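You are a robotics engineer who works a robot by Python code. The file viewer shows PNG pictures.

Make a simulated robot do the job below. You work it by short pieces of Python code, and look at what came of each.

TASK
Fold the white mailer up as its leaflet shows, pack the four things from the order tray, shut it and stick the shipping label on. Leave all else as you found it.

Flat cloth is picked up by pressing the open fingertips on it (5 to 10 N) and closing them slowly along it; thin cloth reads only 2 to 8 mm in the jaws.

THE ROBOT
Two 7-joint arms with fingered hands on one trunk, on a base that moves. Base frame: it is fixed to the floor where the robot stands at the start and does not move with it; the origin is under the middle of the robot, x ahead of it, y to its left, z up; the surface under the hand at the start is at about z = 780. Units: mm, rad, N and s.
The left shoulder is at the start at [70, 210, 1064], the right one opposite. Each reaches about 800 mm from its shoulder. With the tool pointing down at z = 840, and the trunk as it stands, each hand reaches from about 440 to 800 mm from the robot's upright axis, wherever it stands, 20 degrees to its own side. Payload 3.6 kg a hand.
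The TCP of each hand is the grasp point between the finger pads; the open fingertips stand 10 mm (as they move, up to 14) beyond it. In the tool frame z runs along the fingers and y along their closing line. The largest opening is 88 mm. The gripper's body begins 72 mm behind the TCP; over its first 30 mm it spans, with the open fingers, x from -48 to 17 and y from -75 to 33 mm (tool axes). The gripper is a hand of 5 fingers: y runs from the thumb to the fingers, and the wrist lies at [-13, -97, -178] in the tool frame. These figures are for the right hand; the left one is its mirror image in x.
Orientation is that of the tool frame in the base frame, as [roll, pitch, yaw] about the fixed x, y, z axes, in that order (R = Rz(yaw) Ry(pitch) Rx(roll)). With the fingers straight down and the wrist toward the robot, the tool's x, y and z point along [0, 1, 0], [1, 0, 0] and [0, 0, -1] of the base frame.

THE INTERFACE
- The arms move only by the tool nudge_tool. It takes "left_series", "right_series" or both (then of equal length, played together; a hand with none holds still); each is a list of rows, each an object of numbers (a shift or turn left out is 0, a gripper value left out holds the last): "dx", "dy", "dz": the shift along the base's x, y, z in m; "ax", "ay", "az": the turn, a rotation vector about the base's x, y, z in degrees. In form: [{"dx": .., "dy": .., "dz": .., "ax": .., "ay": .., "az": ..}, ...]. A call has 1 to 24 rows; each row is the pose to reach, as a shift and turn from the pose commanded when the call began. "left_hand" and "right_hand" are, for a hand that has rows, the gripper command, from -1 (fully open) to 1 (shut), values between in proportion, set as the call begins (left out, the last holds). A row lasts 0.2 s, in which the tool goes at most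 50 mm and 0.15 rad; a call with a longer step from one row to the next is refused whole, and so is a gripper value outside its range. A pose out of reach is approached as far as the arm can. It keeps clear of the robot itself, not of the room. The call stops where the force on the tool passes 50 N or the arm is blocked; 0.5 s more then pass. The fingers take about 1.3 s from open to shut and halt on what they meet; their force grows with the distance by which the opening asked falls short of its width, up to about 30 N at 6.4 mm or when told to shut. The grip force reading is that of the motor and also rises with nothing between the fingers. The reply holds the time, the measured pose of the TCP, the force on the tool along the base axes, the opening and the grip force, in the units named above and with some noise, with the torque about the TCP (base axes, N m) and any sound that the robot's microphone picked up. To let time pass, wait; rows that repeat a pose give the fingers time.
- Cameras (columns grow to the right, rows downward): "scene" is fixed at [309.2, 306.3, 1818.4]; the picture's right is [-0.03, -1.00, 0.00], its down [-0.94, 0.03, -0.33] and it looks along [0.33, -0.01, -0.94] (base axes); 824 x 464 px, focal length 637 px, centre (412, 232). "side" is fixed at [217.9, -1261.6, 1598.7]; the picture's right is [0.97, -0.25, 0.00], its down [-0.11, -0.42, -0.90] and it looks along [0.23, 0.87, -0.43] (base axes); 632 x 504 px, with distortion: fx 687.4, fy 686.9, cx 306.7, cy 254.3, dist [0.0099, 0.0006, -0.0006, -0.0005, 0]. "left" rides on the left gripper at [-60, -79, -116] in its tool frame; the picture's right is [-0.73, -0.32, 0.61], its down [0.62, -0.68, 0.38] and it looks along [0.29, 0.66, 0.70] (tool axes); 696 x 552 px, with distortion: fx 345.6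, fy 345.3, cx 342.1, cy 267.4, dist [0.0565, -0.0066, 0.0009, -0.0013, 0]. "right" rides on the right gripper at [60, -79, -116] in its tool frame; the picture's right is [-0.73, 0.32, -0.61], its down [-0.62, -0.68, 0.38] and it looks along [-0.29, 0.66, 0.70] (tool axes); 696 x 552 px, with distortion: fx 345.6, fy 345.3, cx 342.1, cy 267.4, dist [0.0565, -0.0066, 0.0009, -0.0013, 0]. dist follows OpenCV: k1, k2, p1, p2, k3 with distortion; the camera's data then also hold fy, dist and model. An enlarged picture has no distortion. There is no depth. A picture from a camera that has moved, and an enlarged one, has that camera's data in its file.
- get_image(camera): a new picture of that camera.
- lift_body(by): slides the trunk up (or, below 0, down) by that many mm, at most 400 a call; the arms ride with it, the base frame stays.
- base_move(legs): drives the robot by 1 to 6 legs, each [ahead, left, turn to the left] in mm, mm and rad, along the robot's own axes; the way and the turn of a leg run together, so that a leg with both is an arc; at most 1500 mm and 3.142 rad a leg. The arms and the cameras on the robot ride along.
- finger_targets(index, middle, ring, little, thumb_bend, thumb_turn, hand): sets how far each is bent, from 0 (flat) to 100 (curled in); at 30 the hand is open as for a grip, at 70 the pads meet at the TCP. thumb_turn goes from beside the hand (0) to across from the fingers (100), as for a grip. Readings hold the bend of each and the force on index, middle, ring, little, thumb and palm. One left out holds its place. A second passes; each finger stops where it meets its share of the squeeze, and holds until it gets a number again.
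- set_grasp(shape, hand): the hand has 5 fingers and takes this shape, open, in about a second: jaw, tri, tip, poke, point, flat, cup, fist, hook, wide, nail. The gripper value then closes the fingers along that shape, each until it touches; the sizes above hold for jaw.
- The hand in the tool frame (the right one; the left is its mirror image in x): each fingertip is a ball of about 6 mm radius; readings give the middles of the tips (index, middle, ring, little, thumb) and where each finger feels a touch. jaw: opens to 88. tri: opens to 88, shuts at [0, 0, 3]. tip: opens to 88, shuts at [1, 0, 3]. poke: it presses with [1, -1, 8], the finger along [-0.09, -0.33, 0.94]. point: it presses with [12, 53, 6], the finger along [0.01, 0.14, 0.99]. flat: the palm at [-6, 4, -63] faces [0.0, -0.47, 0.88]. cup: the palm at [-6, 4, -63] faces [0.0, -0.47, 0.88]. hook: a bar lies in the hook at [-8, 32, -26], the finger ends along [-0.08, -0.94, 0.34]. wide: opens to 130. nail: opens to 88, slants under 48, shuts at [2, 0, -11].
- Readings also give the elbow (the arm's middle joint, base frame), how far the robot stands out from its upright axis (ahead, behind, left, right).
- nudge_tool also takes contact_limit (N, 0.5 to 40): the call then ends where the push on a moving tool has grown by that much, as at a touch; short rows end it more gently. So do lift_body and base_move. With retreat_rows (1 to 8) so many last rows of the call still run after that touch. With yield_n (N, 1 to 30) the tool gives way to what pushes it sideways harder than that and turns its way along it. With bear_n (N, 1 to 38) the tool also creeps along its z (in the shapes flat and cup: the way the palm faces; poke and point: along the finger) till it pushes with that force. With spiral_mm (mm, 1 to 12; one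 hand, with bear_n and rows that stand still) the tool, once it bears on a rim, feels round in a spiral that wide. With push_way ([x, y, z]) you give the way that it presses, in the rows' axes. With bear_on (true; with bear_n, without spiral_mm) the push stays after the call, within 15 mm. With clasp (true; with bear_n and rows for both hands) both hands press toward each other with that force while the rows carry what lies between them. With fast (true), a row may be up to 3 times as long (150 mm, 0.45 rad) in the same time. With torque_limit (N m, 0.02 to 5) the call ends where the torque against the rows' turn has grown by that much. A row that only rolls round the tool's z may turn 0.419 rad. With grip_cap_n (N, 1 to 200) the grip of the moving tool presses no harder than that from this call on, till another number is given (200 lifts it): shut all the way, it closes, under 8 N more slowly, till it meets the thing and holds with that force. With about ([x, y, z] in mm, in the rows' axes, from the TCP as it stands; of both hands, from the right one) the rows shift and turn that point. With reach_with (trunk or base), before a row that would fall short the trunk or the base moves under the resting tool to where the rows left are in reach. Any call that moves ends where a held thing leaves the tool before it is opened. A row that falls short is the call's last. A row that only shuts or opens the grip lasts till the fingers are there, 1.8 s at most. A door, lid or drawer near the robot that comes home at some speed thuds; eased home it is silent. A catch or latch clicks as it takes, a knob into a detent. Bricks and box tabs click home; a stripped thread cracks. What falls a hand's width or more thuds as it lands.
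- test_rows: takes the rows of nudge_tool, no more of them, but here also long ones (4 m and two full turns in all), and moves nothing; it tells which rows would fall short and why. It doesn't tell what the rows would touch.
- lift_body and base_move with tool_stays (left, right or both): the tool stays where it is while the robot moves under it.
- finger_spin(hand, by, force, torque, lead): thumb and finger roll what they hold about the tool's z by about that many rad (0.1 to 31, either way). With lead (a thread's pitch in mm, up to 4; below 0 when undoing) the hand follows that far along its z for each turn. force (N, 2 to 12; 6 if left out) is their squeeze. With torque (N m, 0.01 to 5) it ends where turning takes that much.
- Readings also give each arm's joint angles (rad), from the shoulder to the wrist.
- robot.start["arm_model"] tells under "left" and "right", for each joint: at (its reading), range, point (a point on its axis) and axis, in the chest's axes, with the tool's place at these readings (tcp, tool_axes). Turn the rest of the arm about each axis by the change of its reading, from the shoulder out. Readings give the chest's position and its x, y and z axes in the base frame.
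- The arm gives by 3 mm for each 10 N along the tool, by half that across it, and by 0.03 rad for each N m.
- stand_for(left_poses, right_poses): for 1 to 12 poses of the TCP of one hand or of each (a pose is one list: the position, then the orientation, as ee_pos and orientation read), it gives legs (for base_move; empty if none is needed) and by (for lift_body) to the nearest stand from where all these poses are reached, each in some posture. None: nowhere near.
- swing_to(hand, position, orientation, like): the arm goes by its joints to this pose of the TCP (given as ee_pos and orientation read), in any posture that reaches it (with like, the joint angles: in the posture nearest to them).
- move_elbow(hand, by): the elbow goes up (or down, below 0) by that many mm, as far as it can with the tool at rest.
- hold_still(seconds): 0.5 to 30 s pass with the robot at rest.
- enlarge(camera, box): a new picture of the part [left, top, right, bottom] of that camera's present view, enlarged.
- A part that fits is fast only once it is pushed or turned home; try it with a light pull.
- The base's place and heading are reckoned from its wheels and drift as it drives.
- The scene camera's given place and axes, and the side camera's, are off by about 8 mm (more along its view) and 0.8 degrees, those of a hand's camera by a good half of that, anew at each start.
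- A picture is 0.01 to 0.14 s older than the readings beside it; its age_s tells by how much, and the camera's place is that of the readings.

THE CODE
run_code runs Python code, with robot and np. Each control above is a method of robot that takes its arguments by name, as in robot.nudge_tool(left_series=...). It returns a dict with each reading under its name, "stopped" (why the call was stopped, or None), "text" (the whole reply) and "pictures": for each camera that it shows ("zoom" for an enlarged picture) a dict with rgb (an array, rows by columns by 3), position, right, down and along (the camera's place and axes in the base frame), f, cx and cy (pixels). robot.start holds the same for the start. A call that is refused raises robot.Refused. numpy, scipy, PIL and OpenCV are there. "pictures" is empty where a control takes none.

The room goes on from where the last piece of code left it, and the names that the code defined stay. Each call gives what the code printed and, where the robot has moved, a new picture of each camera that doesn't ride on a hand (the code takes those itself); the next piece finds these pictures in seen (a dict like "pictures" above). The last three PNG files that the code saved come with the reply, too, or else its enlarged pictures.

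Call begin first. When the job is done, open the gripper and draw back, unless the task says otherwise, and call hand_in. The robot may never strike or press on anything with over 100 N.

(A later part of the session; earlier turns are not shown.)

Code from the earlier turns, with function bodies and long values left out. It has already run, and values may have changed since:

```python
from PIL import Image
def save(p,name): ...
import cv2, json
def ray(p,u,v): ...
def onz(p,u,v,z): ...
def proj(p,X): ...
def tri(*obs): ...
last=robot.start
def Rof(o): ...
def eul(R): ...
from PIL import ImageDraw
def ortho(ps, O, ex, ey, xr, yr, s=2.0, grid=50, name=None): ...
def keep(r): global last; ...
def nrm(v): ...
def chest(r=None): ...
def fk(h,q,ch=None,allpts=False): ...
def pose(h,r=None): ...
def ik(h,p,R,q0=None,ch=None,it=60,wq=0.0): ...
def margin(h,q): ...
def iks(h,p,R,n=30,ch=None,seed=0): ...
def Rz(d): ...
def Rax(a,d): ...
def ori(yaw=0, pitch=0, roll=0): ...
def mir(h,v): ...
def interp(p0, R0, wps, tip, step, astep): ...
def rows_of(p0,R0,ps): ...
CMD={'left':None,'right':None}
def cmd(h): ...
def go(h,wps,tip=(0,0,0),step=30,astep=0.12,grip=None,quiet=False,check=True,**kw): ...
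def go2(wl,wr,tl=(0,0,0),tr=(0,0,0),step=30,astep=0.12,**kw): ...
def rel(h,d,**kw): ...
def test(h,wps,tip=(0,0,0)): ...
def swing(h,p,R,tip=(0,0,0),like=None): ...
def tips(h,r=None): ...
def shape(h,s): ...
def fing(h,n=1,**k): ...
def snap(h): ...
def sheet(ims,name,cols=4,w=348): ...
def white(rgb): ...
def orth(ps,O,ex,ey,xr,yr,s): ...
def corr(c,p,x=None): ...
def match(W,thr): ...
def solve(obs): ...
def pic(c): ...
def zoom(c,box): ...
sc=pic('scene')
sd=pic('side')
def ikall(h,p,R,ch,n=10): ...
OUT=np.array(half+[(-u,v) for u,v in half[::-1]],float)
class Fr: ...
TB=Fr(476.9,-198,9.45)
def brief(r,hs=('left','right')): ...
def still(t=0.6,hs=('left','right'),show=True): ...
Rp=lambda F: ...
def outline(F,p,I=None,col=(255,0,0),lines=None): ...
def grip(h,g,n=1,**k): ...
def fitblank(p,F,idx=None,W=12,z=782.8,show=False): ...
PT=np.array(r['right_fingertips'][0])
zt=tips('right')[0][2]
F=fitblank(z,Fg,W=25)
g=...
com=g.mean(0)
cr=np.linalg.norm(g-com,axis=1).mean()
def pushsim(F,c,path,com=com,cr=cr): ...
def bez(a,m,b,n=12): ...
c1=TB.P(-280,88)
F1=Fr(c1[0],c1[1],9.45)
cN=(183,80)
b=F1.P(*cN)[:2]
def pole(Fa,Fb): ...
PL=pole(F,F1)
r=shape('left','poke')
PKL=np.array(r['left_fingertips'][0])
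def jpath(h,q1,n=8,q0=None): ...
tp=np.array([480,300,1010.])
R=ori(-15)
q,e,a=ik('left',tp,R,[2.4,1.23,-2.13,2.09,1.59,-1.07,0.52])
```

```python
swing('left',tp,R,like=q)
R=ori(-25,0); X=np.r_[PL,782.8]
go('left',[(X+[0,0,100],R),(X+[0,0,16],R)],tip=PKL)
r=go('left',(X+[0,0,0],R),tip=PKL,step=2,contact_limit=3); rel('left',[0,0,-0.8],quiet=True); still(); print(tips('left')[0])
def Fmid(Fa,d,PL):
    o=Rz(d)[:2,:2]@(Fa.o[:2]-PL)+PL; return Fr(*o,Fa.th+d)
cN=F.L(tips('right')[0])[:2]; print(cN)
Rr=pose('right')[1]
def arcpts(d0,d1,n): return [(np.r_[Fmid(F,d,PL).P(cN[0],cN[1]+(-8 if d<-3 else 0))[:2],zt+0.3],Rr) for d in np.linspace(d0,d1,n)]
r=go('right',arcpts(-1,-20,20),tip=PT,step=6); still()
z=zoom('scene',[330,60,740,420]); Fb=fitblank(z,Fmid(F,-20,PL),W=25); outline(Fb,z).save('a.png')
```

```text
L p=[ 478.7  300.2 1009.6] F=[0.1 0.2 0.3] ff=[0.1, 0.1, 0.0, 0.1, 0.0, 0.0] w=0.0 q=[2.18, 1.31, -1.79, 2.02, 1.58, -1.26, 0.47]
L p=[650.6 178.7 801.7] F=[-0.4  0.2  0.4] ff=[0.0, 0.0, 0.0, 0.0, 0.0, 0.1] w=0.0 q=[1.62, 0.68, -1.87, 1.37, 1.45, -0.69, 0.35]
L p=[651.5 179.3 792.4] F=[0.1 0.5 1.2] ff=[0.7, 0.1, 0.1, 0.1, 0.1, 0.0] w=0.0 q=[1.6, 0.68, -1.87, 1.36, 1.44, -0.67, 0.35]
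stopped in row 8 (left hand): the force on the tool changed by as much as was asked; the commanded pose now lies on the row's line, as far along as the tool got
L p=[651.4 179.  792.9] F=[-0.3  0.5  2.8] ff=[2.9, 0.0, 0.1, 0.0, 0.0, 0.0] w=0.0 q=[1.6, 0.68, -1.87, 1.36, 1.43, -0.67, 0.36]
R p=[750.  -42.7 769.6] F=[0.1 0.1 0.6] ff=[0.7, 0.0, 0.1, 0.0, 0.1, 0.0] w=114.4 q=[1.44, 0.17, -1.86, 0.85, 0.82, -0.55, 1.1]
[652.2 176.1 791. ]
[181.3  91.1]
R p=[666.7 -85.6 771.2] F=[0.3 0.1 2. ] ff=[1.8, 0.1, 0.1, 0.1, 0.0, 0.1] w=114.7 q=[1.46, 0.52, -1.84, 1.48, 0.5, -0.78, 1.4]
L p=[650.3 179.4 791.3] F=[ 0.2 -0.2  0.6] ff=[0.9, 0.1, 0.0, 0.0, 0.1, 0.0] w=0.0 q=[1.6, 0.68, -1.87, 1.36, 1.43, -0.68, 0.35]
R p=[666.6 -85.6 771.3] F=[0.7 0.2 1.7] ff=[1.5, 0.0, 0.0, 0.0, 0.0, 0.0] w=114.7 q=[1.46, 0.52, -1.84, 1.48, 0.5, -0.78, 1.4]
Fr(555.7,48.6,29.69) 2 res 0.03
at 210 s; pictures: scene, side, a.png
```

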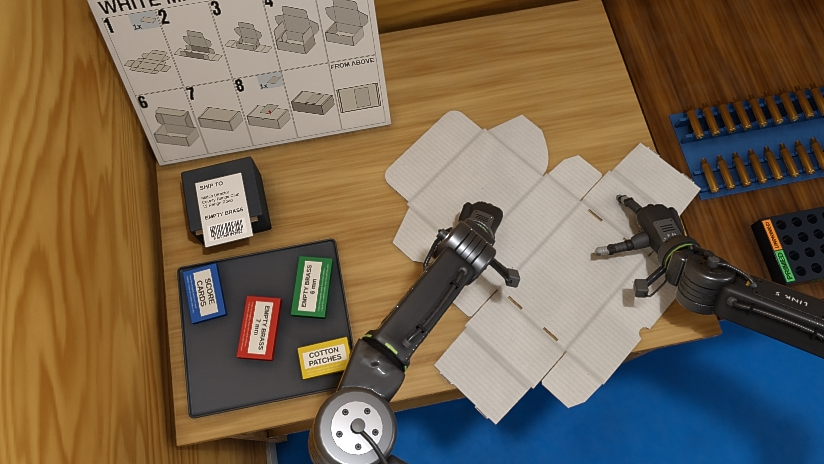

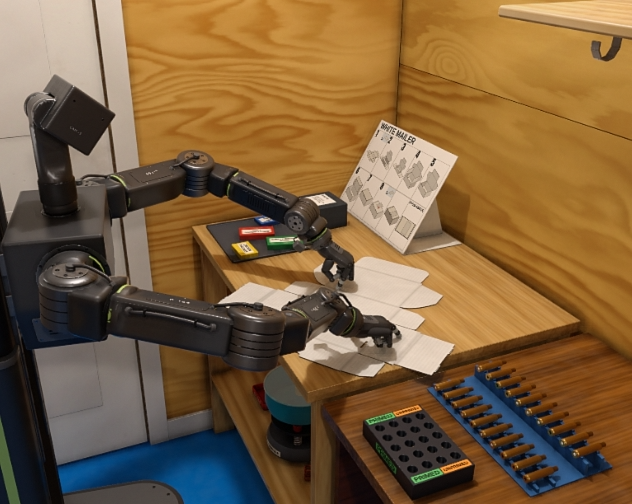

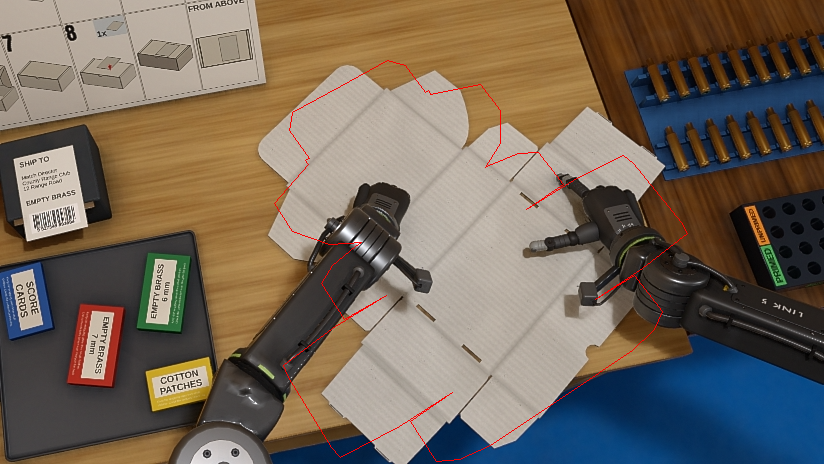

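```python
rel('right',[0,0,45],quiet=True)
shape('right','poke'); r=shape('right','poke'); PK=np.array(r['right_fingertips'][0])
z=zoom('scene',[330,60,740,420]); F=fitblank(z,Fmid(F,-5,PL),W=25)
R=ori(15,20); X=F.P(194,88)
r=test('right',[(X+[0,0,40],R),(X+[0,0,0],R)],tip=PK)
if 'every row' in r['text']:
    go('right',[(X+[0,0,40],R),(X+[0,0,14],R)],tip=PK)
    r=go('right',(X+[0,0,-2],R),tip=PK,step=2,contact_limit=2); print(tips('right')[0],r.get('right_touch'))
    rel('left',[0,0,-0.8],quiet=True); still()
    save(zoom('right',[230,190,480,450]),'a.png')
```

```text
Fr(586.8,32.2,44.40) 19 res 0.3
every row is in reach
right fingertips at the last pose, as now bent (base frame): [[785.0, -44.0, 783.0], [773.0, -56.0, 821.0], [772.0, -71.0, 828.0], [772.0, -82.0, 832.0], [772.0, -43.0, 817.0]]
R p=[789.2 -43.7 799.2] F=[-0.2  0.8 -0.3] ff=[0.1, 0.0, 0.0, 0.0, 0.0, 0.0] w=0.1 q=[1.41, 0.02, -1.76, 0.45, 1.29, -0.38, 0.45]
R p=[789.  -44.5 786.9] F=[-0.3 -0.5  1. ] ff=[1.3, 0.0, 0.0, 0.0, 0.0, 0.0] w=0.1 q=[1.38, 0.0, -1.74, 0.39, 1.32, -0.36, 0.39]
stopped in row 8 (right hand): the force on the tool changed by as much as was asked; the commanded pose now lies on the row's line, as far along as the tool got
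[789.3 -41.8 783.9] [[3.9, 1.0, 7.8], None, None, None, None]
L p=[651.  178.9 792.2] F=[-0.2  0.7  2. ] ff=[2.1, 0.0, 0.0, 0.1, 0.1, 0.1] w=0.0 q=[1.59, 0.68, -1.87, 1.36, 1.43, -0.67, 0.36]
R p=[789.1 -44.5 786.9] F=[ 0.1 -0.1  1.1] ff=[0.9, 0.0, 0.0, 0.0, 0.0, 0.0] w=0.1 q=[1.38, 0.0, -1.74, 0.4, 1.32, -0.36, 0.39]
at 220 s; pictures: scene, side, a.png
```

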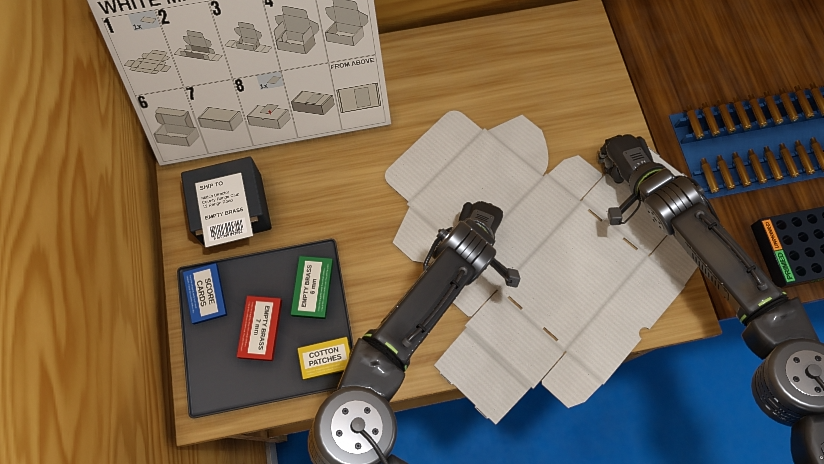

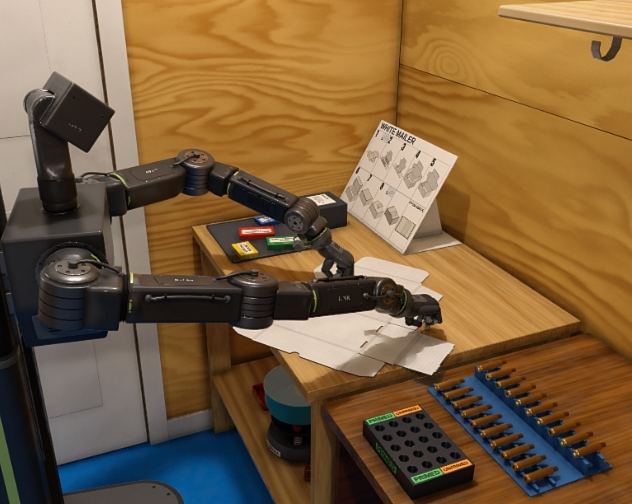

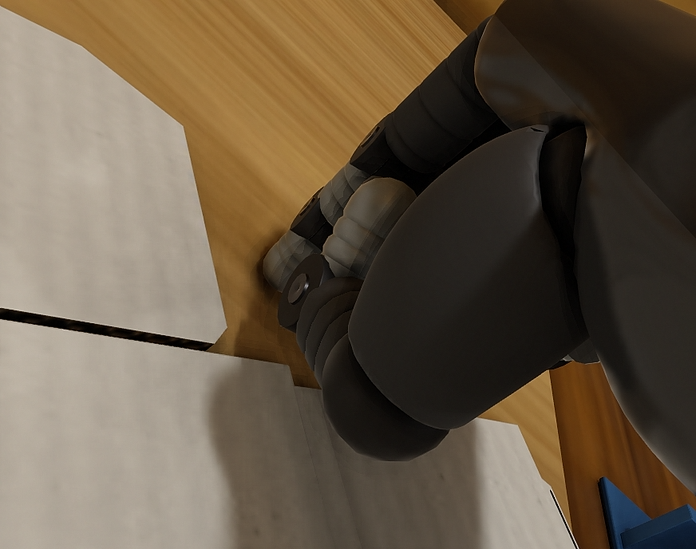

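```python
PL=tips('left')[0][:2]; Rr=cmd('right')[1]; zt=(cmd('right')[0]+Rr@PK)[2]
def arcpts(d0,d1,n): return [(np.r_[Fmid(F,d,PL).P(188,79)[:2],zt],Rr) for d in np.linspace(d0,d1,n)]
r=go('right',arcpts(0,-17,17),tip=PK,step=8,bear_n=2); still()
z=zoom('scene',[330,60,740,420]); Fb=fitblank(z,Fmid(F,-17,PL),W=25); outline(Fb,z).save('a.png')
```

```text
R p=[703.6 -75.3 787.6] F=[ 1.9 -0.3  1.7] ff=[2.5, 0.0, 0.0, 0.1, 0.0, 0.0] w=0.1 q=[1.41, 0.46, -1.74, 1.3, 0.55, -0.62, 1.2]
L p=[650.8 178.6 792. ] F=[-0.3 -0.3  1.8] ff=[2.3, 0.1, 0.0, 0.1, 0.0, 0.0] w=0.0 q=[1.59, 0.68, -1.87, 1.36, 1.43, -0.67, 0.36]
R p=[703.5 -75.2 787.6] F=[ 1.3 -0.3  2.3] ff=[2.8, 0.0, 0.1, 0.2, 0.1, 0.0] w=0.1 q=[1.41, 0.46, -1.74, 1.3, 0.55, -0.62, 1.2]
Fr(546.0,44.9,30.41) 16 res 0.33
at 225 s; pictures: scene, side, a.png
```

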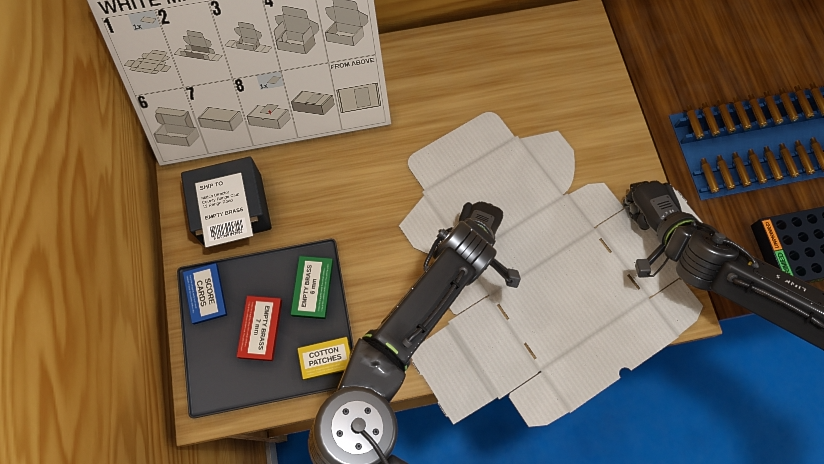

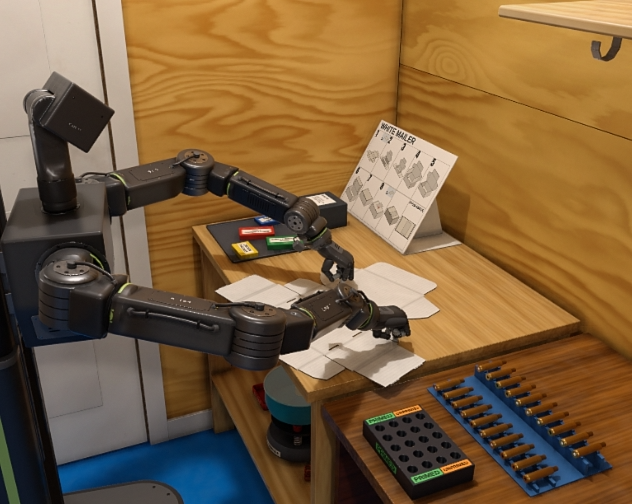

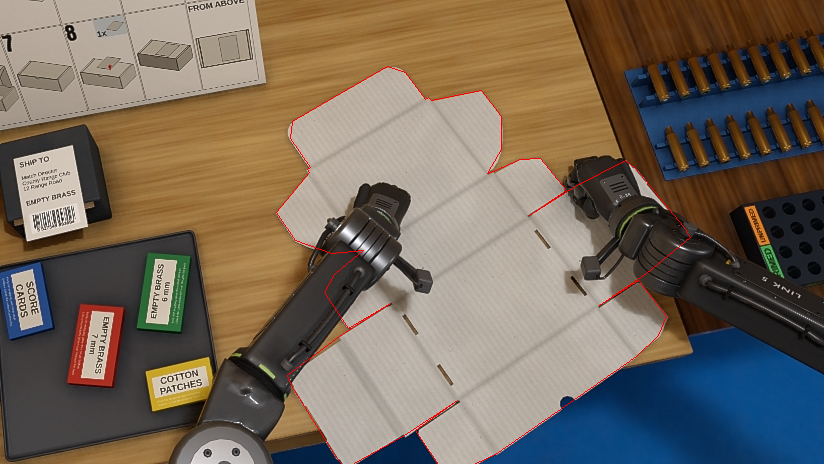

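```python
F=Fb; c1=TB.P(-275,95); F1=Fr(c1[0],c1[1],9.45); PL=pole(F,F1); print(PL,F.L([*PL,783]))
R=ori(-25,0); X=np.r_[PL,782.8]
rel('left',[0,0,12],quiet=True); go('left',[(X+[0,0,16],R)],tip=PKL,quiet=True)
r=go('left',(X+[0,0,0],R),tip=PKL,step=2,contact_limit=3,quiet=True); rel('left',[0,0,-1.5],quiet=True); still(hs=('left',))
cN=F.L(tips('right')[0])[:2]; print(cN)
Rr=pose('right')[1]; zt=(pose('right')[0]+Rr@PK)[2]; cN=F.L(pose('right')[0]+Rr@PK)[:2]
def arcpts(d0,d1,n): return [(np.r_[Fmid(F,d,PL).P(*cN)[:2],zt],Rax([0,1,0],-d*0.5)@Rr) for d in np.linspace(d0,d1,n)]
r=go('right',arcpts(-1,-21,21),tip=PK,step=8,bear_n=2); still()
z=zoom('scene',[330,100,740,464]); Fb=fitblank(z,Fmid(F,-21,PL),W=25); outline(Fb,z).save('a.png'); print(TB.L(Fb.o))
```

```text
[654.7 122.4] [-11.9 133.    0.2]
L p=[654.6 123.6 792.3] F=[-0.7 -1.1  0.3] ff=[0.5, 0.0, 0.0, 0.1, 0.0, 0.0] w=0.0 q=[1.58, 0.56, -1.85, 1.33, 1.34, -0.7, 0.49]
stopped in row 8 (left hand): the force on the tool changed by as much as was asked; the commanded pose now lies on the row's line, as far along as the tool got
L p=[654.5 124.  791.9] F=[ 0.5 -0.3  4.1] ff=[3.5, 0.1, 0.1, 0.0, 0.1, 0.0] w=0.0 q=[1.57, 0.56, -1.85, 1.33, 1.34, -0.7, 0.49]
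[181.7  77.1]
R p=[630.5 -80.1 789.6] F=[ 1.8 -0.7  2.2] ff=[3.1, 0.0, 0.0, 0.1, 0.1, 0.0] w=0.1 q=[1.46, 0.59, -1.75, 1.59, 0.74, -0.8, 1.16]
L p=[654.1 124.  792.3] F=[-1.2 -0.   5.1] ff=[4.9, 0.0, 0.1, 0.0, 0.0, 0.1] w=0.0 q=[1.58, 0.56, -1.85, 1.33, 1.34, -0.7, 0.49]
R p=[630.4 -80.2 789.5] F=[ 1.6 -0.6  1.5] ff=[3.3, 0.1, 0.0, 0.0, 0.0, 0.0] w=0.1 q=[1.46, 0.59, -1.75, 1.59, 0.74, -0.8, 1.16]
Fr(514.5,77.8,14.76) 13 res 0.82
[-265.9   82.4    0. ]
at 236 s; pictures: scene, side, a.png
```

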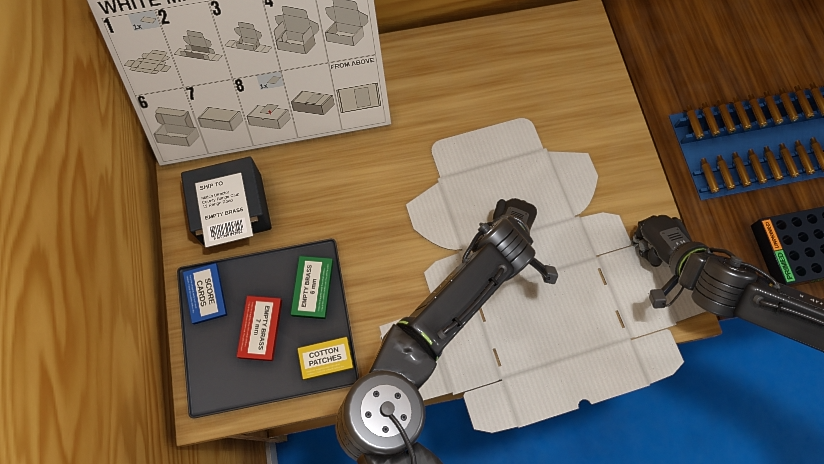

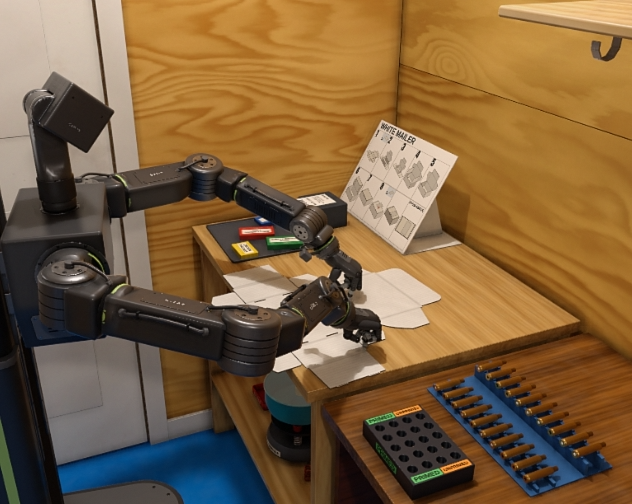

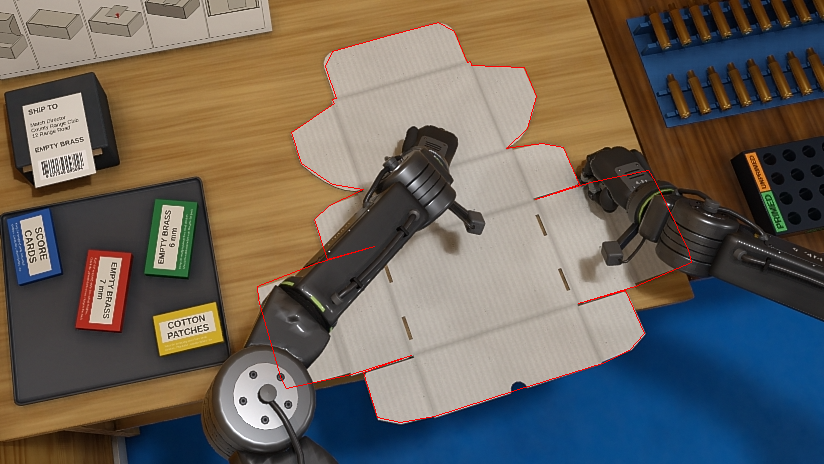

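```python
F=Fb; Rr=pose('right')[1]; zt=(pose('right')[0]+Rr@PK)[2]; cN=F.L(pose('right')[0]+Rr@PK)[:2]
r=go('right',[(np.r_[Fmid(F,d,PL).P(*cN)[:2],zt],Rr) for d in np.linspace(-1,-5,5)],tip=PK,step=8,bear_n=2,quiet=True)
rel('right',[6,0,3],quiet=True); rel('right',[0,0,100],quiet=True); rel('left',[0,0,100],quiet=True)
go('left',([500,330,930],ori(-20)),quiet=True)
keep(robot.lift_body(by=130)); CMD['left']=CMD['right']=None
z=zoom('scene',[330,100,740,464]); F=fitblank(z,Fmid(F,-5,PL),W=20); print(TB.L(F.o))
PAN={ # name:(parent,hinge point,axis,polygon)
'base':(None,None,None,[(-113,-72),(113,-72),(113,72),(-113,72)]),
'front':('base',(0,-72),(-1,0),[(-111,-72),(111,-72),(111,-150),(10,-150),(7,-142),(0,-139),(-7,-142),(-10,-150),(-111,-150)]),
'back':('base',(0,72),(1,0),[(-111,72),(111,72),(111,150),(-111,150)]),
'lid':('back',(0,150),(1,0),[(-102.5,150),(102.5,150),(102.5,289),(-102.5,289)]),
'tuck':('lid',(0,289),(1,0),[(-97.5,289),(97.5,289),(97.5,338),(91,354),(78,361),(-78,361),(-91,354),(-97.5,338)])}
for s,n in ((1,'R'),(-1,'L')):
    m=lambda L:[(s*u,v) for u,v in L]
    PAN['fe'+n]=('front',(s*111,0),(0,-s),m([(111,-75),(174,-75),(177.5,-79),(177.5,-131),(152,-144),(111,-148)]))
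    PAN['be'+n]=('back',(s*111,0),(0,-s),m([(111,75),(174,75),(177.5,79),(177.5,131),(152,144),(111,148)]))
    PAN['du'+n]=('lid',(s*102.5,0),(0,-s),m([(102.5,152),(113,154),(125,159),(137,168),(148,179),(160,194),(171,211),(171,258),(102.5,283)]))
    PAN['si'+n]=('base',(s*113,0),(0,-s),m([(113,-73),(192,-73),(192,73),(113,73)]))
    PAN['sp'+n]=('si'+n,(s*192,0),(0,-s),m([(192,-69),(199,-69),(199,69),(192,69)]))
    PAN['in'+n]=('sp'+n,(s*199,0),(0,-s),m([(199,-69),(274.5,-66),(274.5,-52),(277.5,-50),(277.5,-26),(274.5,-24),(274.5,24),(277.5,26),(277.5,50),(274.5,52),(274.5,66),(199,69)]))
ANG={k:0. for k in PAN}
def xf(name,A):
    par,hp,ax,_=PAN[name]
    if par is None: return np.eye(3),np.zeros(3)
    R0,t0=xf(par,A); R=Rax([*ax,0],A[name]); h=np.array([*hp,0.])
    return R0@R,R0@(h-R@h)+t0
def pl(name,u,v,w=0,A=None):   # point of a panel (blank coords, w above the inner face) -> box coords
    R,t=xf(name,{**ANG,**(A or {})}); return R@np.array([u,v,w],float)+t
def pw(name,u,v,w=0,A=None,G=None): return (G or F).P(*pl(name,u,v,w,A))
def draw(p,A=None,names=None,G=None,I=None,col=(255,0,0)):
    I=I or Image.fromarray(p['rgb']); d=ImageDraw.Draw(I)
    for n in (names or PAN):
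        poly=PAN[n][3]; d.line([tuple(x) for x in proj(p,[pw(n,u,v,0,A,G) for u,v in poly+poly[:1]])],fill=col)
    return I
print(pl('front',0,-150,0,{'front':90}),pl('inR',274,0,0,{'siR':90,'spR':90,'inR':90}),pl('feL',-177,-75,0,{'front':90,'feL':90}))
draw(z).save('a.png')
```

```text
Fr(507.8,86.8,11.70) 24 res 0.4
[-275.8   77.3    0. ]
[  0. -72.  78.] [106.   0.   4.] [-111.   -6.    3.]
at 246 s; pictures: scene, side, a.png
```

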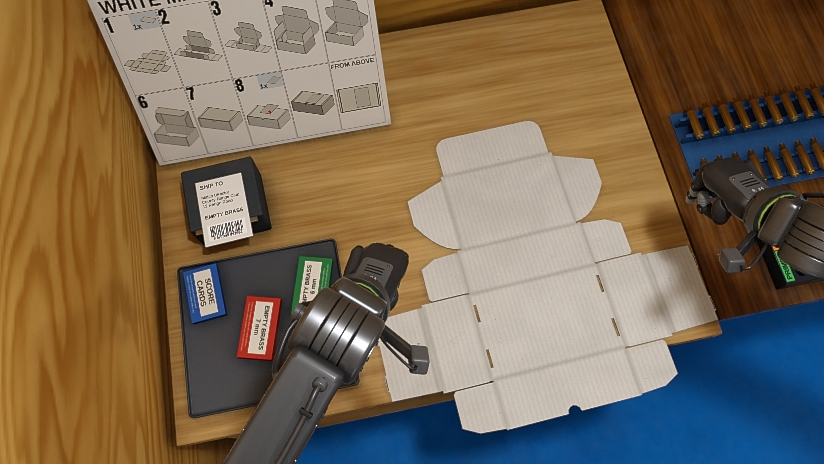

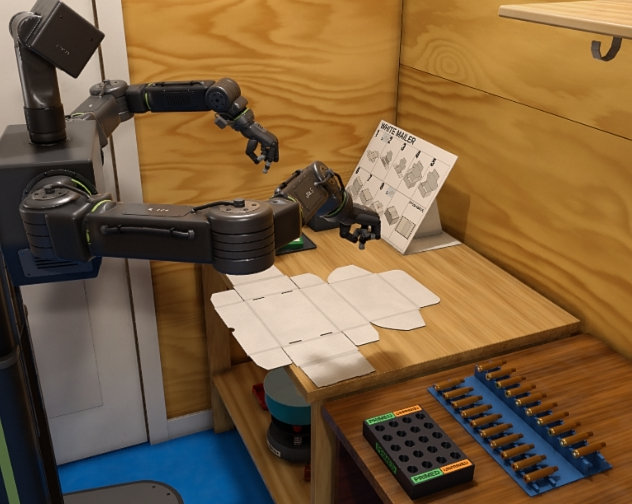

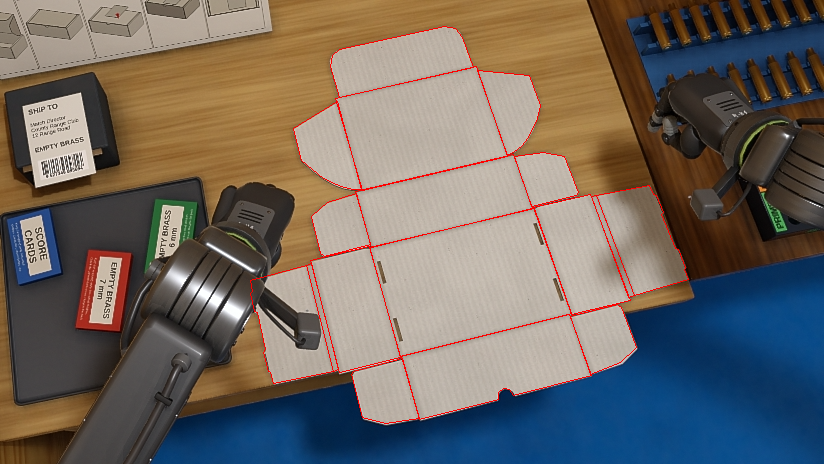

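```python
def pin(h,X,R,N=6,tip=None,via=60):
    tip=np.array(last[h+'_fingertips'][0]) if tip is None else tip
    X=np.array(X,float)
    go(h,[(X+[0,0,via],R),(X+[0,0,15],R)],tip=tip,quiet=True)
    r=go(h,(X+[0,0,-2],R),tip=tip,step=2,contact_limit=2,quiet=True)
    r=keep(robot.nudge_tool(**{h+'_series':[{'dx':0}]*6},bear_n=N,bear_on=True)); CMD[h]=None; brief(r,(h,)); return r
_go=go
def go(h,wps,quiet=False,**kw):
    global brief
    if quiet and 'contact_limit' in kw:
        b=brief; brief=lambda *a,**k:None
        try: r=_go(h,wps,quiet=True,**kw)
        finally: brief=b
        if 'out of reach' in r['text']: brief(r,(h,))
        return r
    return _go(h,wps,quiet=quiet,**kw)
r=fing('right',3,index=0,middle=0,ring=0,little=0,thumb_bend=20,thumb_turn=0); print(r['right_fingertips'])
TM=np.array(r['right_fingertips'][1])
def fw(phi,u=0,r=55,off=9): return pw('front',u,-72-r,-off,{'front':phi})
for yaw,pit in ((30,8),(45,8),(60,8)):
    R=F.R(yaw,pit); print(yaw); test('right',[(F.P(60,-200,80),R),(F.P(30,-175,-20),R),(fw(-10),R),(fw(45),R),(fw(90),R),(fw(130),R)],tip=TM)
```

```text
[[10.1, 81.1, -21.0], [-9.3, 89.6, -16.0], [-27.7, 81.4, -21.0], [-45.2, 64.6, -31.3], [91.2, -29.7, -70.3]]
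30
right hand would fall short: row 1 (row 1: joint 4 at its end (1 is at the shoulder); short by 109.0 mm and 0.122 rad; another posture of the arm reaches the last pose; with reach_with the robot looks for a place from which the rows are in reach)
right fingertips at the last pose, as now bent (base frame): [[445.0, 86.0, 835.0], [464.0, 78.0, 831.0], [470.0, 59.0, 834.0], [468.0, 33.0, 842.0], [304.0, 70.0, 869.0]]
45
right hand would fall short: row 1 (row 1: joint 4 at its end (1 is at the shoulder); short by 39.0 mm and 0.07 rad; another posture of the arm reaches the last pose; with reach_with the robot looks for a place from which the rows are in reach)
right fingertips at the last pose, as now bent (base frame): [[443.0, 81.0, 835.0], [464.0, 78.0, 831.0], [475.0, 62.0, 834.0], [479.0, 36.0, 842.0], [311.0, 28.0, 869.0]]
60
every row is in reach
right fingertips at the last pose, as now bent (base frame): [[443.0, 76.0, 835.0], [464.0, 78.0, 831.0], [479.0, 65.0, 834.0], [490.0, 41.0, 842.0], [329.0, -10.0, 869.0]]
at 251 s; pictures: scene, side
```

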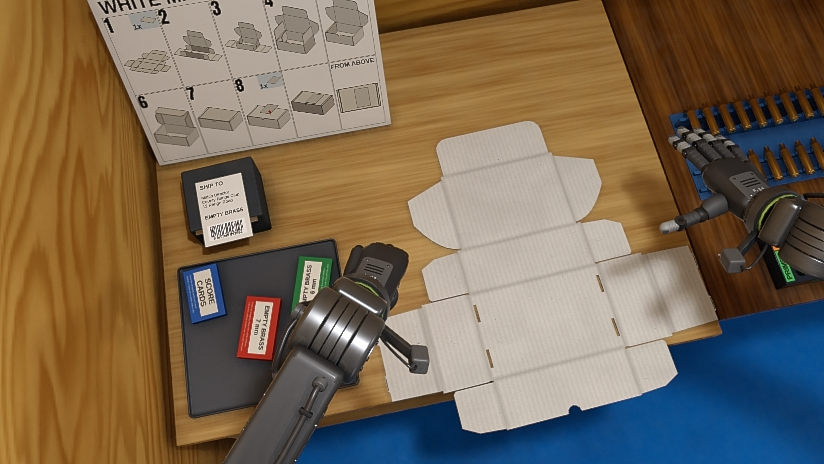

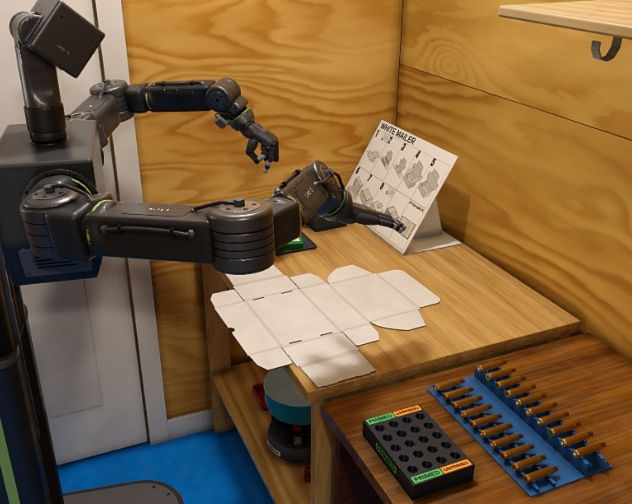

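```python
pin('left',F.P(-5,25),F.R(-45,0),N=6)
R=F.R(52,8)
go('right',[(F.P(150,-120,150),F.R(45,8)),(F.P(70,-195,80),F.R(60,8)),(F.P(50,-195,-45),R)],tip=TM)
go('right',[(F.P(0,-130,-45),R),(fw(-10),R)],tip=TM,step=10)
for ph in (10,30,45):
    go('right',[(fw(ph),R)],tip=TM,step=6,quiet=True); r=still(1.0); print(r.get('right_touch'))
draw(zoom('side',[170,250,370,410]),{'front':45}).save('a.png')
```

```text
L p=[530.5  97.6 792.2] F=[0.3 0.6 5.2] ff=[5.1, 0.0, 0.0, 0.0, 0.0, 0.0] w=0.0 q=[1.31, 0.67, -1.9, 1.69, 0.72, -0.62, 0.91]
R p=[278.4 -74.5 710.5] F=[ 0.6 -0.3  0. ] ff=[0.0, 0.0, 0.1, 0.0, 0.0, 0.1] w=131.3 q=[0.66, 0.94, -1.76, 2.11, -0.01, -0.47, 0.75]
R p=[337.7 -12.4 734. ] F=[-2.9 -1.  -3. ] ff=[0.1, 0.1, 0.1, 2.1, 0.0, 2.1] w=131.3 q=[0.84, 0.73, -1.76, 2.02, 0.23, -0.57, 0.71]
R p=[335.9 -12.9 747.3] F=[-1.7 -0.3 -1.9] ff=[0.0, 0.0, 0.0, 2.5, 0.0, 0.0] w=131.3 q=[0.88, 0.74, -1.78, 2.07, 0.25, -0.59, 0.73]
stopped in row 4 (right hand): the held thing left the tool; the commanded pose is now the measured one
L p=[530.5  96.9 792.3] F=[1.2 0.8 6.8] ff=[7.0, 0.0, 0.0, 0.0, 0.1, 0.0] w=0.0 q=[1.32, 0.68, -1.9, 1.7, 0.73, -0.62, 0.9]
R p=[336.3 -12.8 747.1] F=[-1.7 -0.6 -2.1] ff=[0.0, 0.1, 0.0, 2.7, 0.0, 0.0] w=131.3 q=[0.88, 0.74, -1.78, 2.06, 0.24, -0.59, 0.73]
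[None, None, None, [-44.1, 22.8, -70.1], None]
L p=[532.4  96.1 797.7] F=[1.6 1.6 7.1] ff=[9.4, 0.0, 0.0, 0.0, 0.0, 0.0] w=0.0 q=[1.33, 0.68, -1.9, 1.7, 0.75, -0.63, 0.9]
R p=[338.4 -11.2 774.5] F=[-1.4 -0.4 -2.5] ff=[0.0, 0.0, 0.1, 3.5, 0.0, 0.1] w=131.3 q=[0.94, 0.76, -1.78, 2.13, 0.32, -0.64, 0.71]
[None, None, None, [-50.2, 45.2, -58.9], None]
L p=[534.4  95.1 800.7] F=[2.  0.8 8.1] ff=[5.0, 0.0, 0.0, 0.1, 0.1, 0.0] w=0.0 q=[1.33, 0.68, -1.89, 1.71, 0.75, -0.64, 0.9]
R p=[345.9  -9.1 786.2] F=[-2.3 -1.  -2.9] ff=[0.1, 0.0, 0.0, 2.9, 0.0, 0.0] w=131.3 q=[0.98, 0.76, -1.78, 2.15, 0.36, -0.65, 0.7]
[None, None, None, [-50.6, 42.9, -55.0], None]
at 274 s; pictures: scene, side, a.png
```

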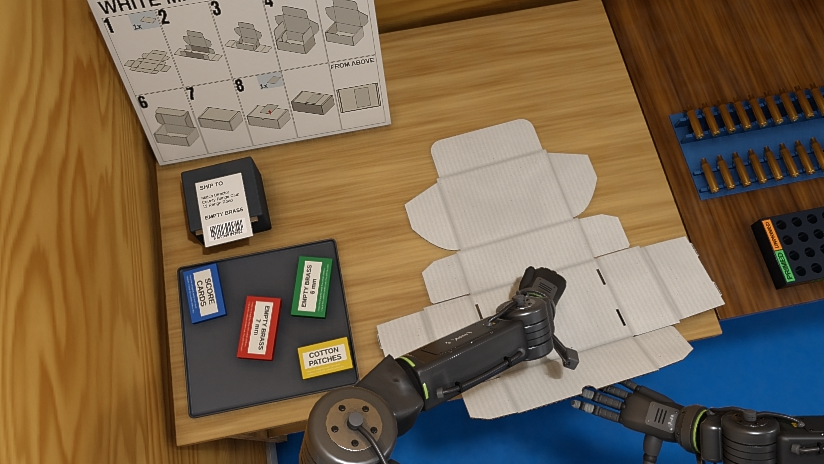

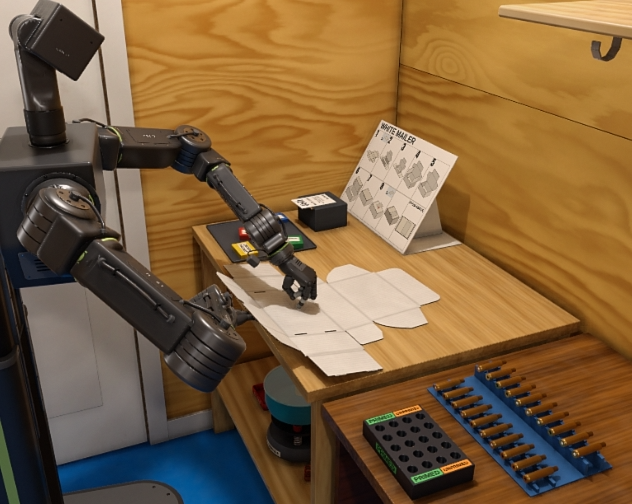

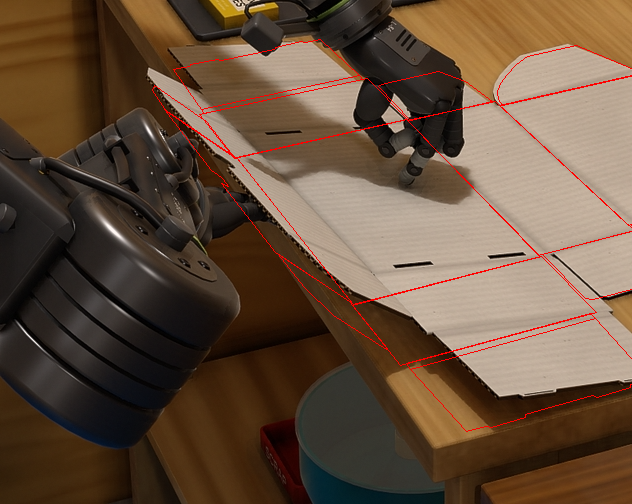

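```python
CMD['right']=None
go('right',[(F.P(10,-150,-20),R),(F.P(30,-175,-50),R)],tip=TM,step=6); still()
CMD['left']=None; rel('left',[0,0,25],quiet=True)
z=zoom('scene',[330,100,740,464]); F=fitblank(z,F,W=20,idx=[0,1,2,3,5,6,7,8,9,10,13,14,15,16,17,18,19,20,21,22]); draw(z,{'front':20}).save('b.png')
draw(zoom('side',[170,250,370,410]),{'front':20}).save('a.png')
```

```text
R p=[297.3 -52.5 705.7] F=[ 1.  -0.6  0.6] ff=[0.1, 0.0, 0.0, 0.1, 0.0, 0.0] w=131.3 q=[0.68, 0.85, -1.75, 2.04, 0.07, -0.48, 0.73]
L p=[530.4  97.6 791.9] F=[-2.4  0.5  7.2] ff=[7.6, 0.1, 0.1, 0.0, 0.0, 0.0] w=0.0 q=[1.31, 0.68, -1.89, 1.7, 0.73, -0.62, 0.9]
R p=[297.3 -52.6 705.6] F=[0.4 0.1 0.1] ff=[0.0, 0.0, 0.0, 0.0, 0.0, 0.1] w=131.3 q=[0.68, 0.86, -1.75, 2.04, 0.07, -0.48, 0.73]
Fr(513.1,81.9,15.32) 15 res 0.56
at 280 s; pictures: scene, side, b.png, a.png
```

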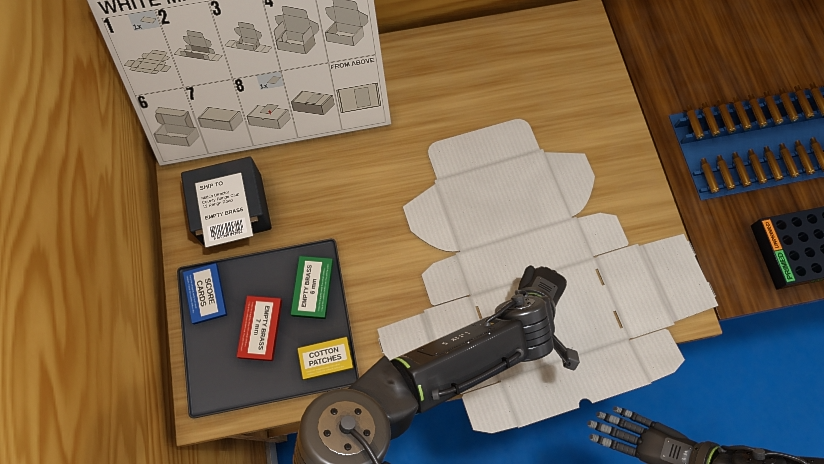

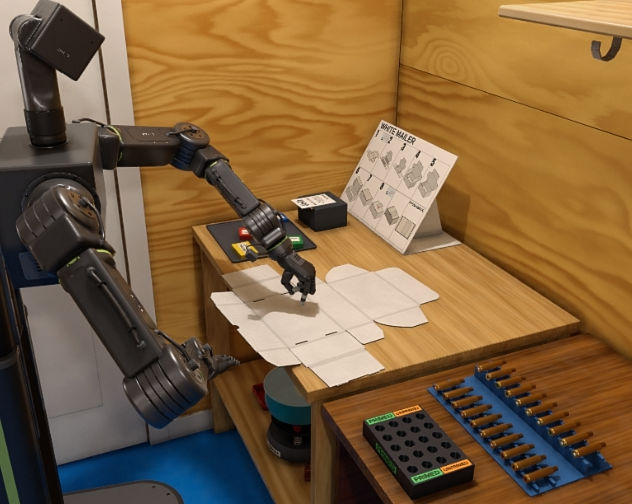

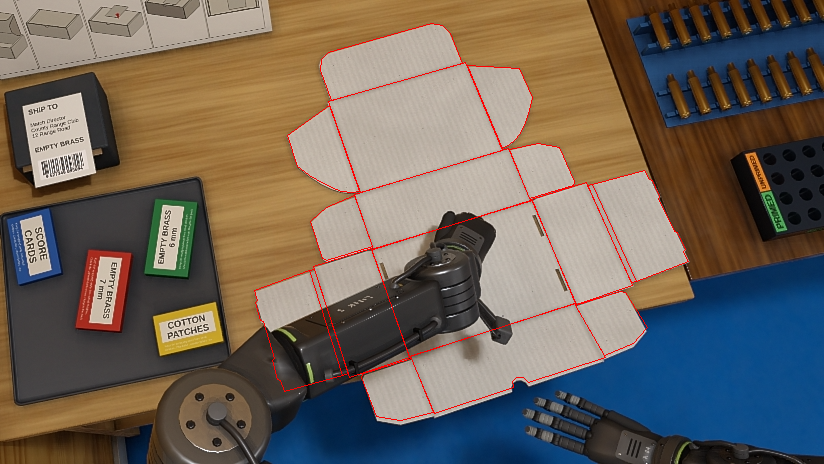

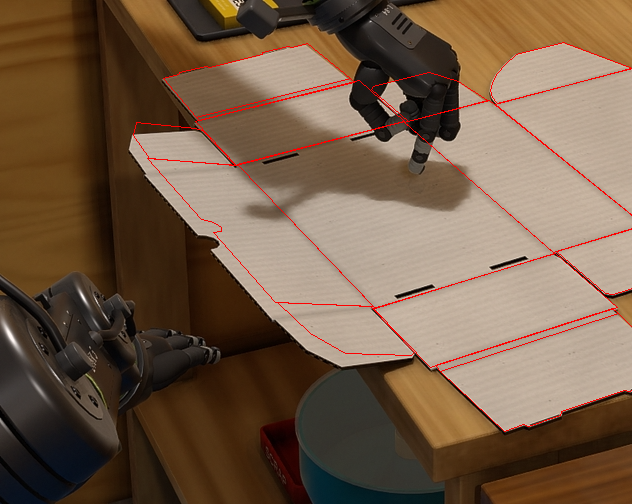

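```python
pin('left',F.P(0,-35),F.R(-55,0),N=10,via=25)
R=F.R(50,18,22)
test('right',[(F.P(30,-175,-30),R),(fw(0,-5),R),(fw(45,-5),R),(fw(90,-5),R)],tip=TM)
go('right',[(F.P(30,-175,-30),R),(fw(-5,0,60),R)],tip=TM,step=10)
for ph in (20,40,60,80):
    go('right',[(fw(ph-10,0,60),R),(fw(ph,0,60),R)],tip=TM,step=6,quiet=True); r=still(1.0); print(r.get('right_touch'))
draw(zoom('side',[170,250,370,410]),{'front':80}).save('a.png')
```

```text
L p=[479.1  74.5 791.6] F=[ 1.6 -1.2  9. ] ff=[10.4, 0.1, 0.0, 0.0, 0.0, 0.0] w=0.0 q=[1.28, 0.71, -1.89, 1.87, 0.61, -0.68, 0.95]
every row is in reach
right fingertips at the last pose, as now bent (base frame): [[415.0, 62.0, 848.0], [434.0, 63.0, 839.0], [446.0, 49.0, 833.0], [455.0, 23.0, 831.0], [301.0, -19.0, 891.0]]
R p=[331.8 -16.3 733.2] F=[ 0.5  0.2 -0.4] ff=[0.0, 0.0, 0.0, 0.1, 0.1, 0.0] w=131.3 q=[0.99, 0.76, -1.97, 1.83, 0.42, 0.02, 0.87]
L p=[479.1  74.6 791.7] F=[ 1.8 -1.9  9.5] ff=[9.6, 0.1, 0.0, 0.1, 0.0, 0.0] w=0.0 q=[1.28, 0.71, -1.89, 1.87, 0.61, -0.68, 0.95]
R p=[331.1 -18.3 758.3] F=[-2.1 -0.1 -1.7] ff=[0.0, 2.9, 0.0, 0.0, 0.1, 0.1] w=131.3 q=[1.05, 0.8, -1.99, 1.92, 0.44, -0.02, 0.89]
[None, [-9.2, 70.3, -45.6], None, None, None]
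L p=[479.1  74.7 791.7] F=[ 2.  -1.5  9.7] ff=[9.5, 0.0, 0.0, 0.0, 0.0, 0.0] w=0.0 q=[1.28, 0.72, -1.89, 1.87, 0.61, -0.68, 0.95]
R p=[337.9 -15.9 777.5] F=[-1.8 -0.4 -3.1] ff=[0.1, 1.4, 1.4, 0.1, 0.0, 0.0] w=131.3 q=[1.13, 0.8, -2.02, 1.96, 0.47, -0.04, 0.91]
[None, [-10.1, 78.4, -34.8], [-27.4, 58.4, -48.8], None, None]
L p=[480.1  76.1 789.3] F=[ 1.6 -0.6  6.8] ff=[9.4, 0.0, 0.1, 0.1, 0.1, 0.0] w=0.0 q=[1.28, 0.71, -1.89, 1.87, 0.61, -0.68, 0.95]
R p=[352.2 -10.7 793.4] F=[-2.2 -0.9 -2.7] ff=[0.1, 0.1, 2.6, 0.1, 0.0, 0.1] w=131.3 q=[1.22, 0.78, -2.06, 1.97, 0.51, -0.04, 0.94]
[None, None, [-28.5, 87.2, -30.3], None, None]
L p=[478.3  75.8 788.7] F=[ 1.6 -0.1 10. ] ff=[10.1, 0.0, 0.1, 0.0, 0.1, 0.0] w=0.0 q=[1.28, 0.71, -1.9, 1.87, 0.61, -0.68, 0.94]
R p=[368.6  -5.  805.1] F=[-3.5 -0.9 -0.9] ff=[0.1, 0.0, 1.6, 2.4, 0.0, 0.0] w=131.3 q=[1.3, 0.74, -2.1, 1.94, 0.55, -0.0, 0.97]
[None, None, [-33.2, 88.7, -21.1], [-53.5, 70.7, -31.7], None]
at 297 s; pictures: scene, side, a.png
```

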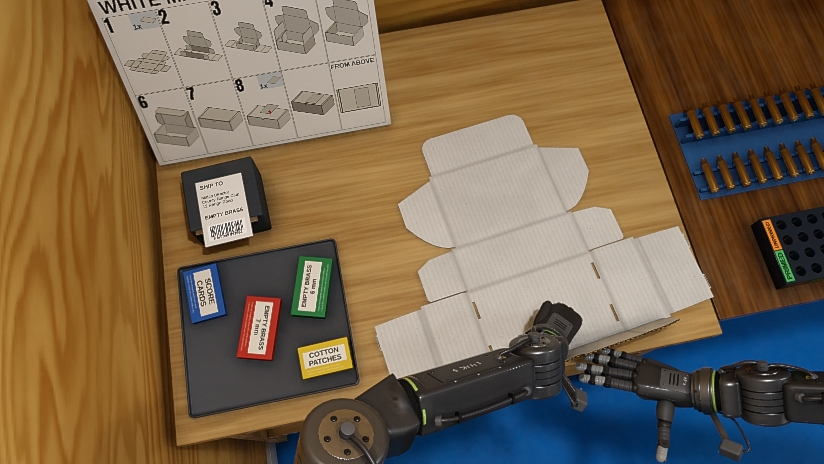

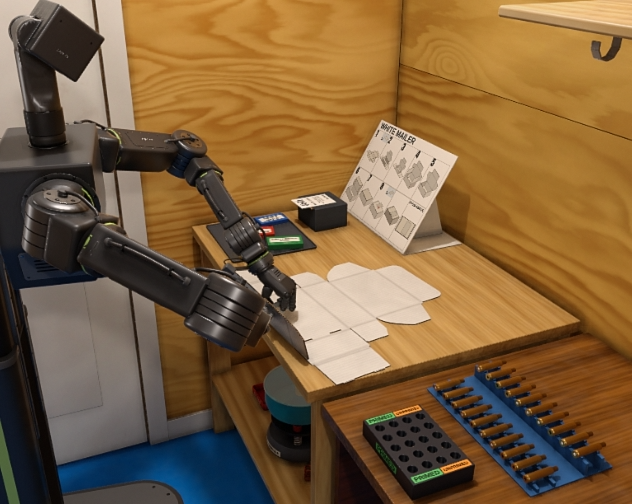

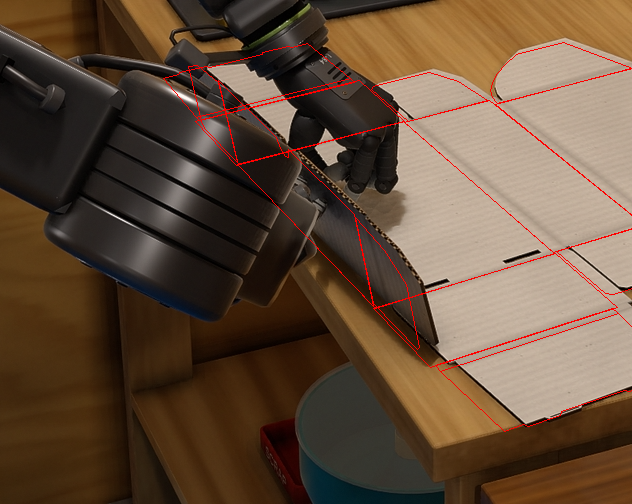

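```python
go('right',[(F.P(20,-190,70),R),(F.P(120,-170,160),F.R(50,5,0))],tip=TM,quiet=True)
CMD['left']=None; rel('left',[0,0,15],quiet=True); go('left',(F.P(-200,0,150),F.R(-45,0)),quiet=True)
def edgeimg(p):
    if '_g' not in p:
        g=cv2.GaussianBlur(np.log(p['rgb'][...,2].astype(np.float32)+25),(0,0),1.2)
        p['_g']=(cv2.Sobel(g,cv2.CV_32F,1,0),cv2.Sobel(g,cv2.CV_32F,0,1))
    return p['_g']
def escore(ps,names,A,G=None,w=0):
    s=0
    for p in ps:
        gx,gy=edgeimg(p); H,W=gx.shape
        for n in names:
            R_,t_=xf(n,{**ANG,**A}); poly=np.array(PAN[n][3],float); Gx=G or F
            Q=(np.c_[poly,np.full(len(poly),w)]@R_.T+t_); Q=Gx.o+Q[:,:1]*Gx.u+Q[:,1:2]*Gx.v+Q[:,2:]*[0,0,1]
            for i in range(len(poly)):
                a,b=Q[i],Q[(i+1)%len(poly)]; m=max(2,int(np.linalg.norm(b-a)/3))
                uv=proj(p,a+(b-a)*np.linspace(0,1,m)[:,None]); d=uv[-1]-uv[0]; L=np.linalg.norm(d)
                if L<1e-3: continue
                ok=(uv[:,0]>0)&(uv[:,0]<W-1)&(uv[:,1]>0)&(uv[:,1]<H-1); ij=np.round(uv[ok]).astype(int)
                e=abs(-gx[ij[:,1],ij[:,0]]*d[1]+gy[ij[:,1],ij[:,0]]*d[0])/L
                s+=np.minimum(e,0.8).sum()*min(1,L/m/2)
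    return s
def scan(name,ps,lo,hi,names=None,setit=True):
    As=np.arange(lo,hi+0.1,1.0); S=np.array([escore(ps,names or [name],{name:a}) for a in As]); S=np.convolve(np.r_[S[0],S,S[-1]],[.25,.5,.25],'valid')
    pk=[i for i in range(len(S)) if S[i]>=S[max(0,i-3):i+4].max()]; pk.sort(key=lambda i:-S[i])
    print(name,[(int(As[i]),int(S[i]-np.median(S))) for i in pk[:3]])
    if setit: ANG[name]=float(As[pk[0]])
def views(top=150):
    global zs,zd
    c=F.P(0,20,40); uv=proj(sc,c)[0]; zs=zoom('scene',[uv[0]-200,min(uv[1]-130,464-240),uv[0]+200,min(uv[1]+110,464)])
    uv=proj(sd,c+[0,0,30])[0]; zd=zoom('side',[uv[0]-120,uv[1]-100,uv[0]+120,uv[1]+92]); return zs,zd
def show(over=True):
    a=draw(zs) if over else Image.fromarray(zs['rgb']); b=draw(zd) if over else Image.fromarray(zd['rgb']); a.save('a.png'); b.save('b.png')
z=zoom('scene',[330,100,740,464]); F=fitblank(z,Fr(F.o[0],F.o[1],19),W=20,idx=[0,1,2,3,5,6,7,8,9,10,13,14,15,16,17,18,19,20,21,22])
views(); scan('front',[zs,zd],20,100,['front','feL','feR']); show()
```

```text
Fr(522.8,86.1,16.74) 18 res 0.35
front [(47, 130), (55, 22), (86, 20)]
at 303 s; pictures: scene, side, a.png, b.png
```

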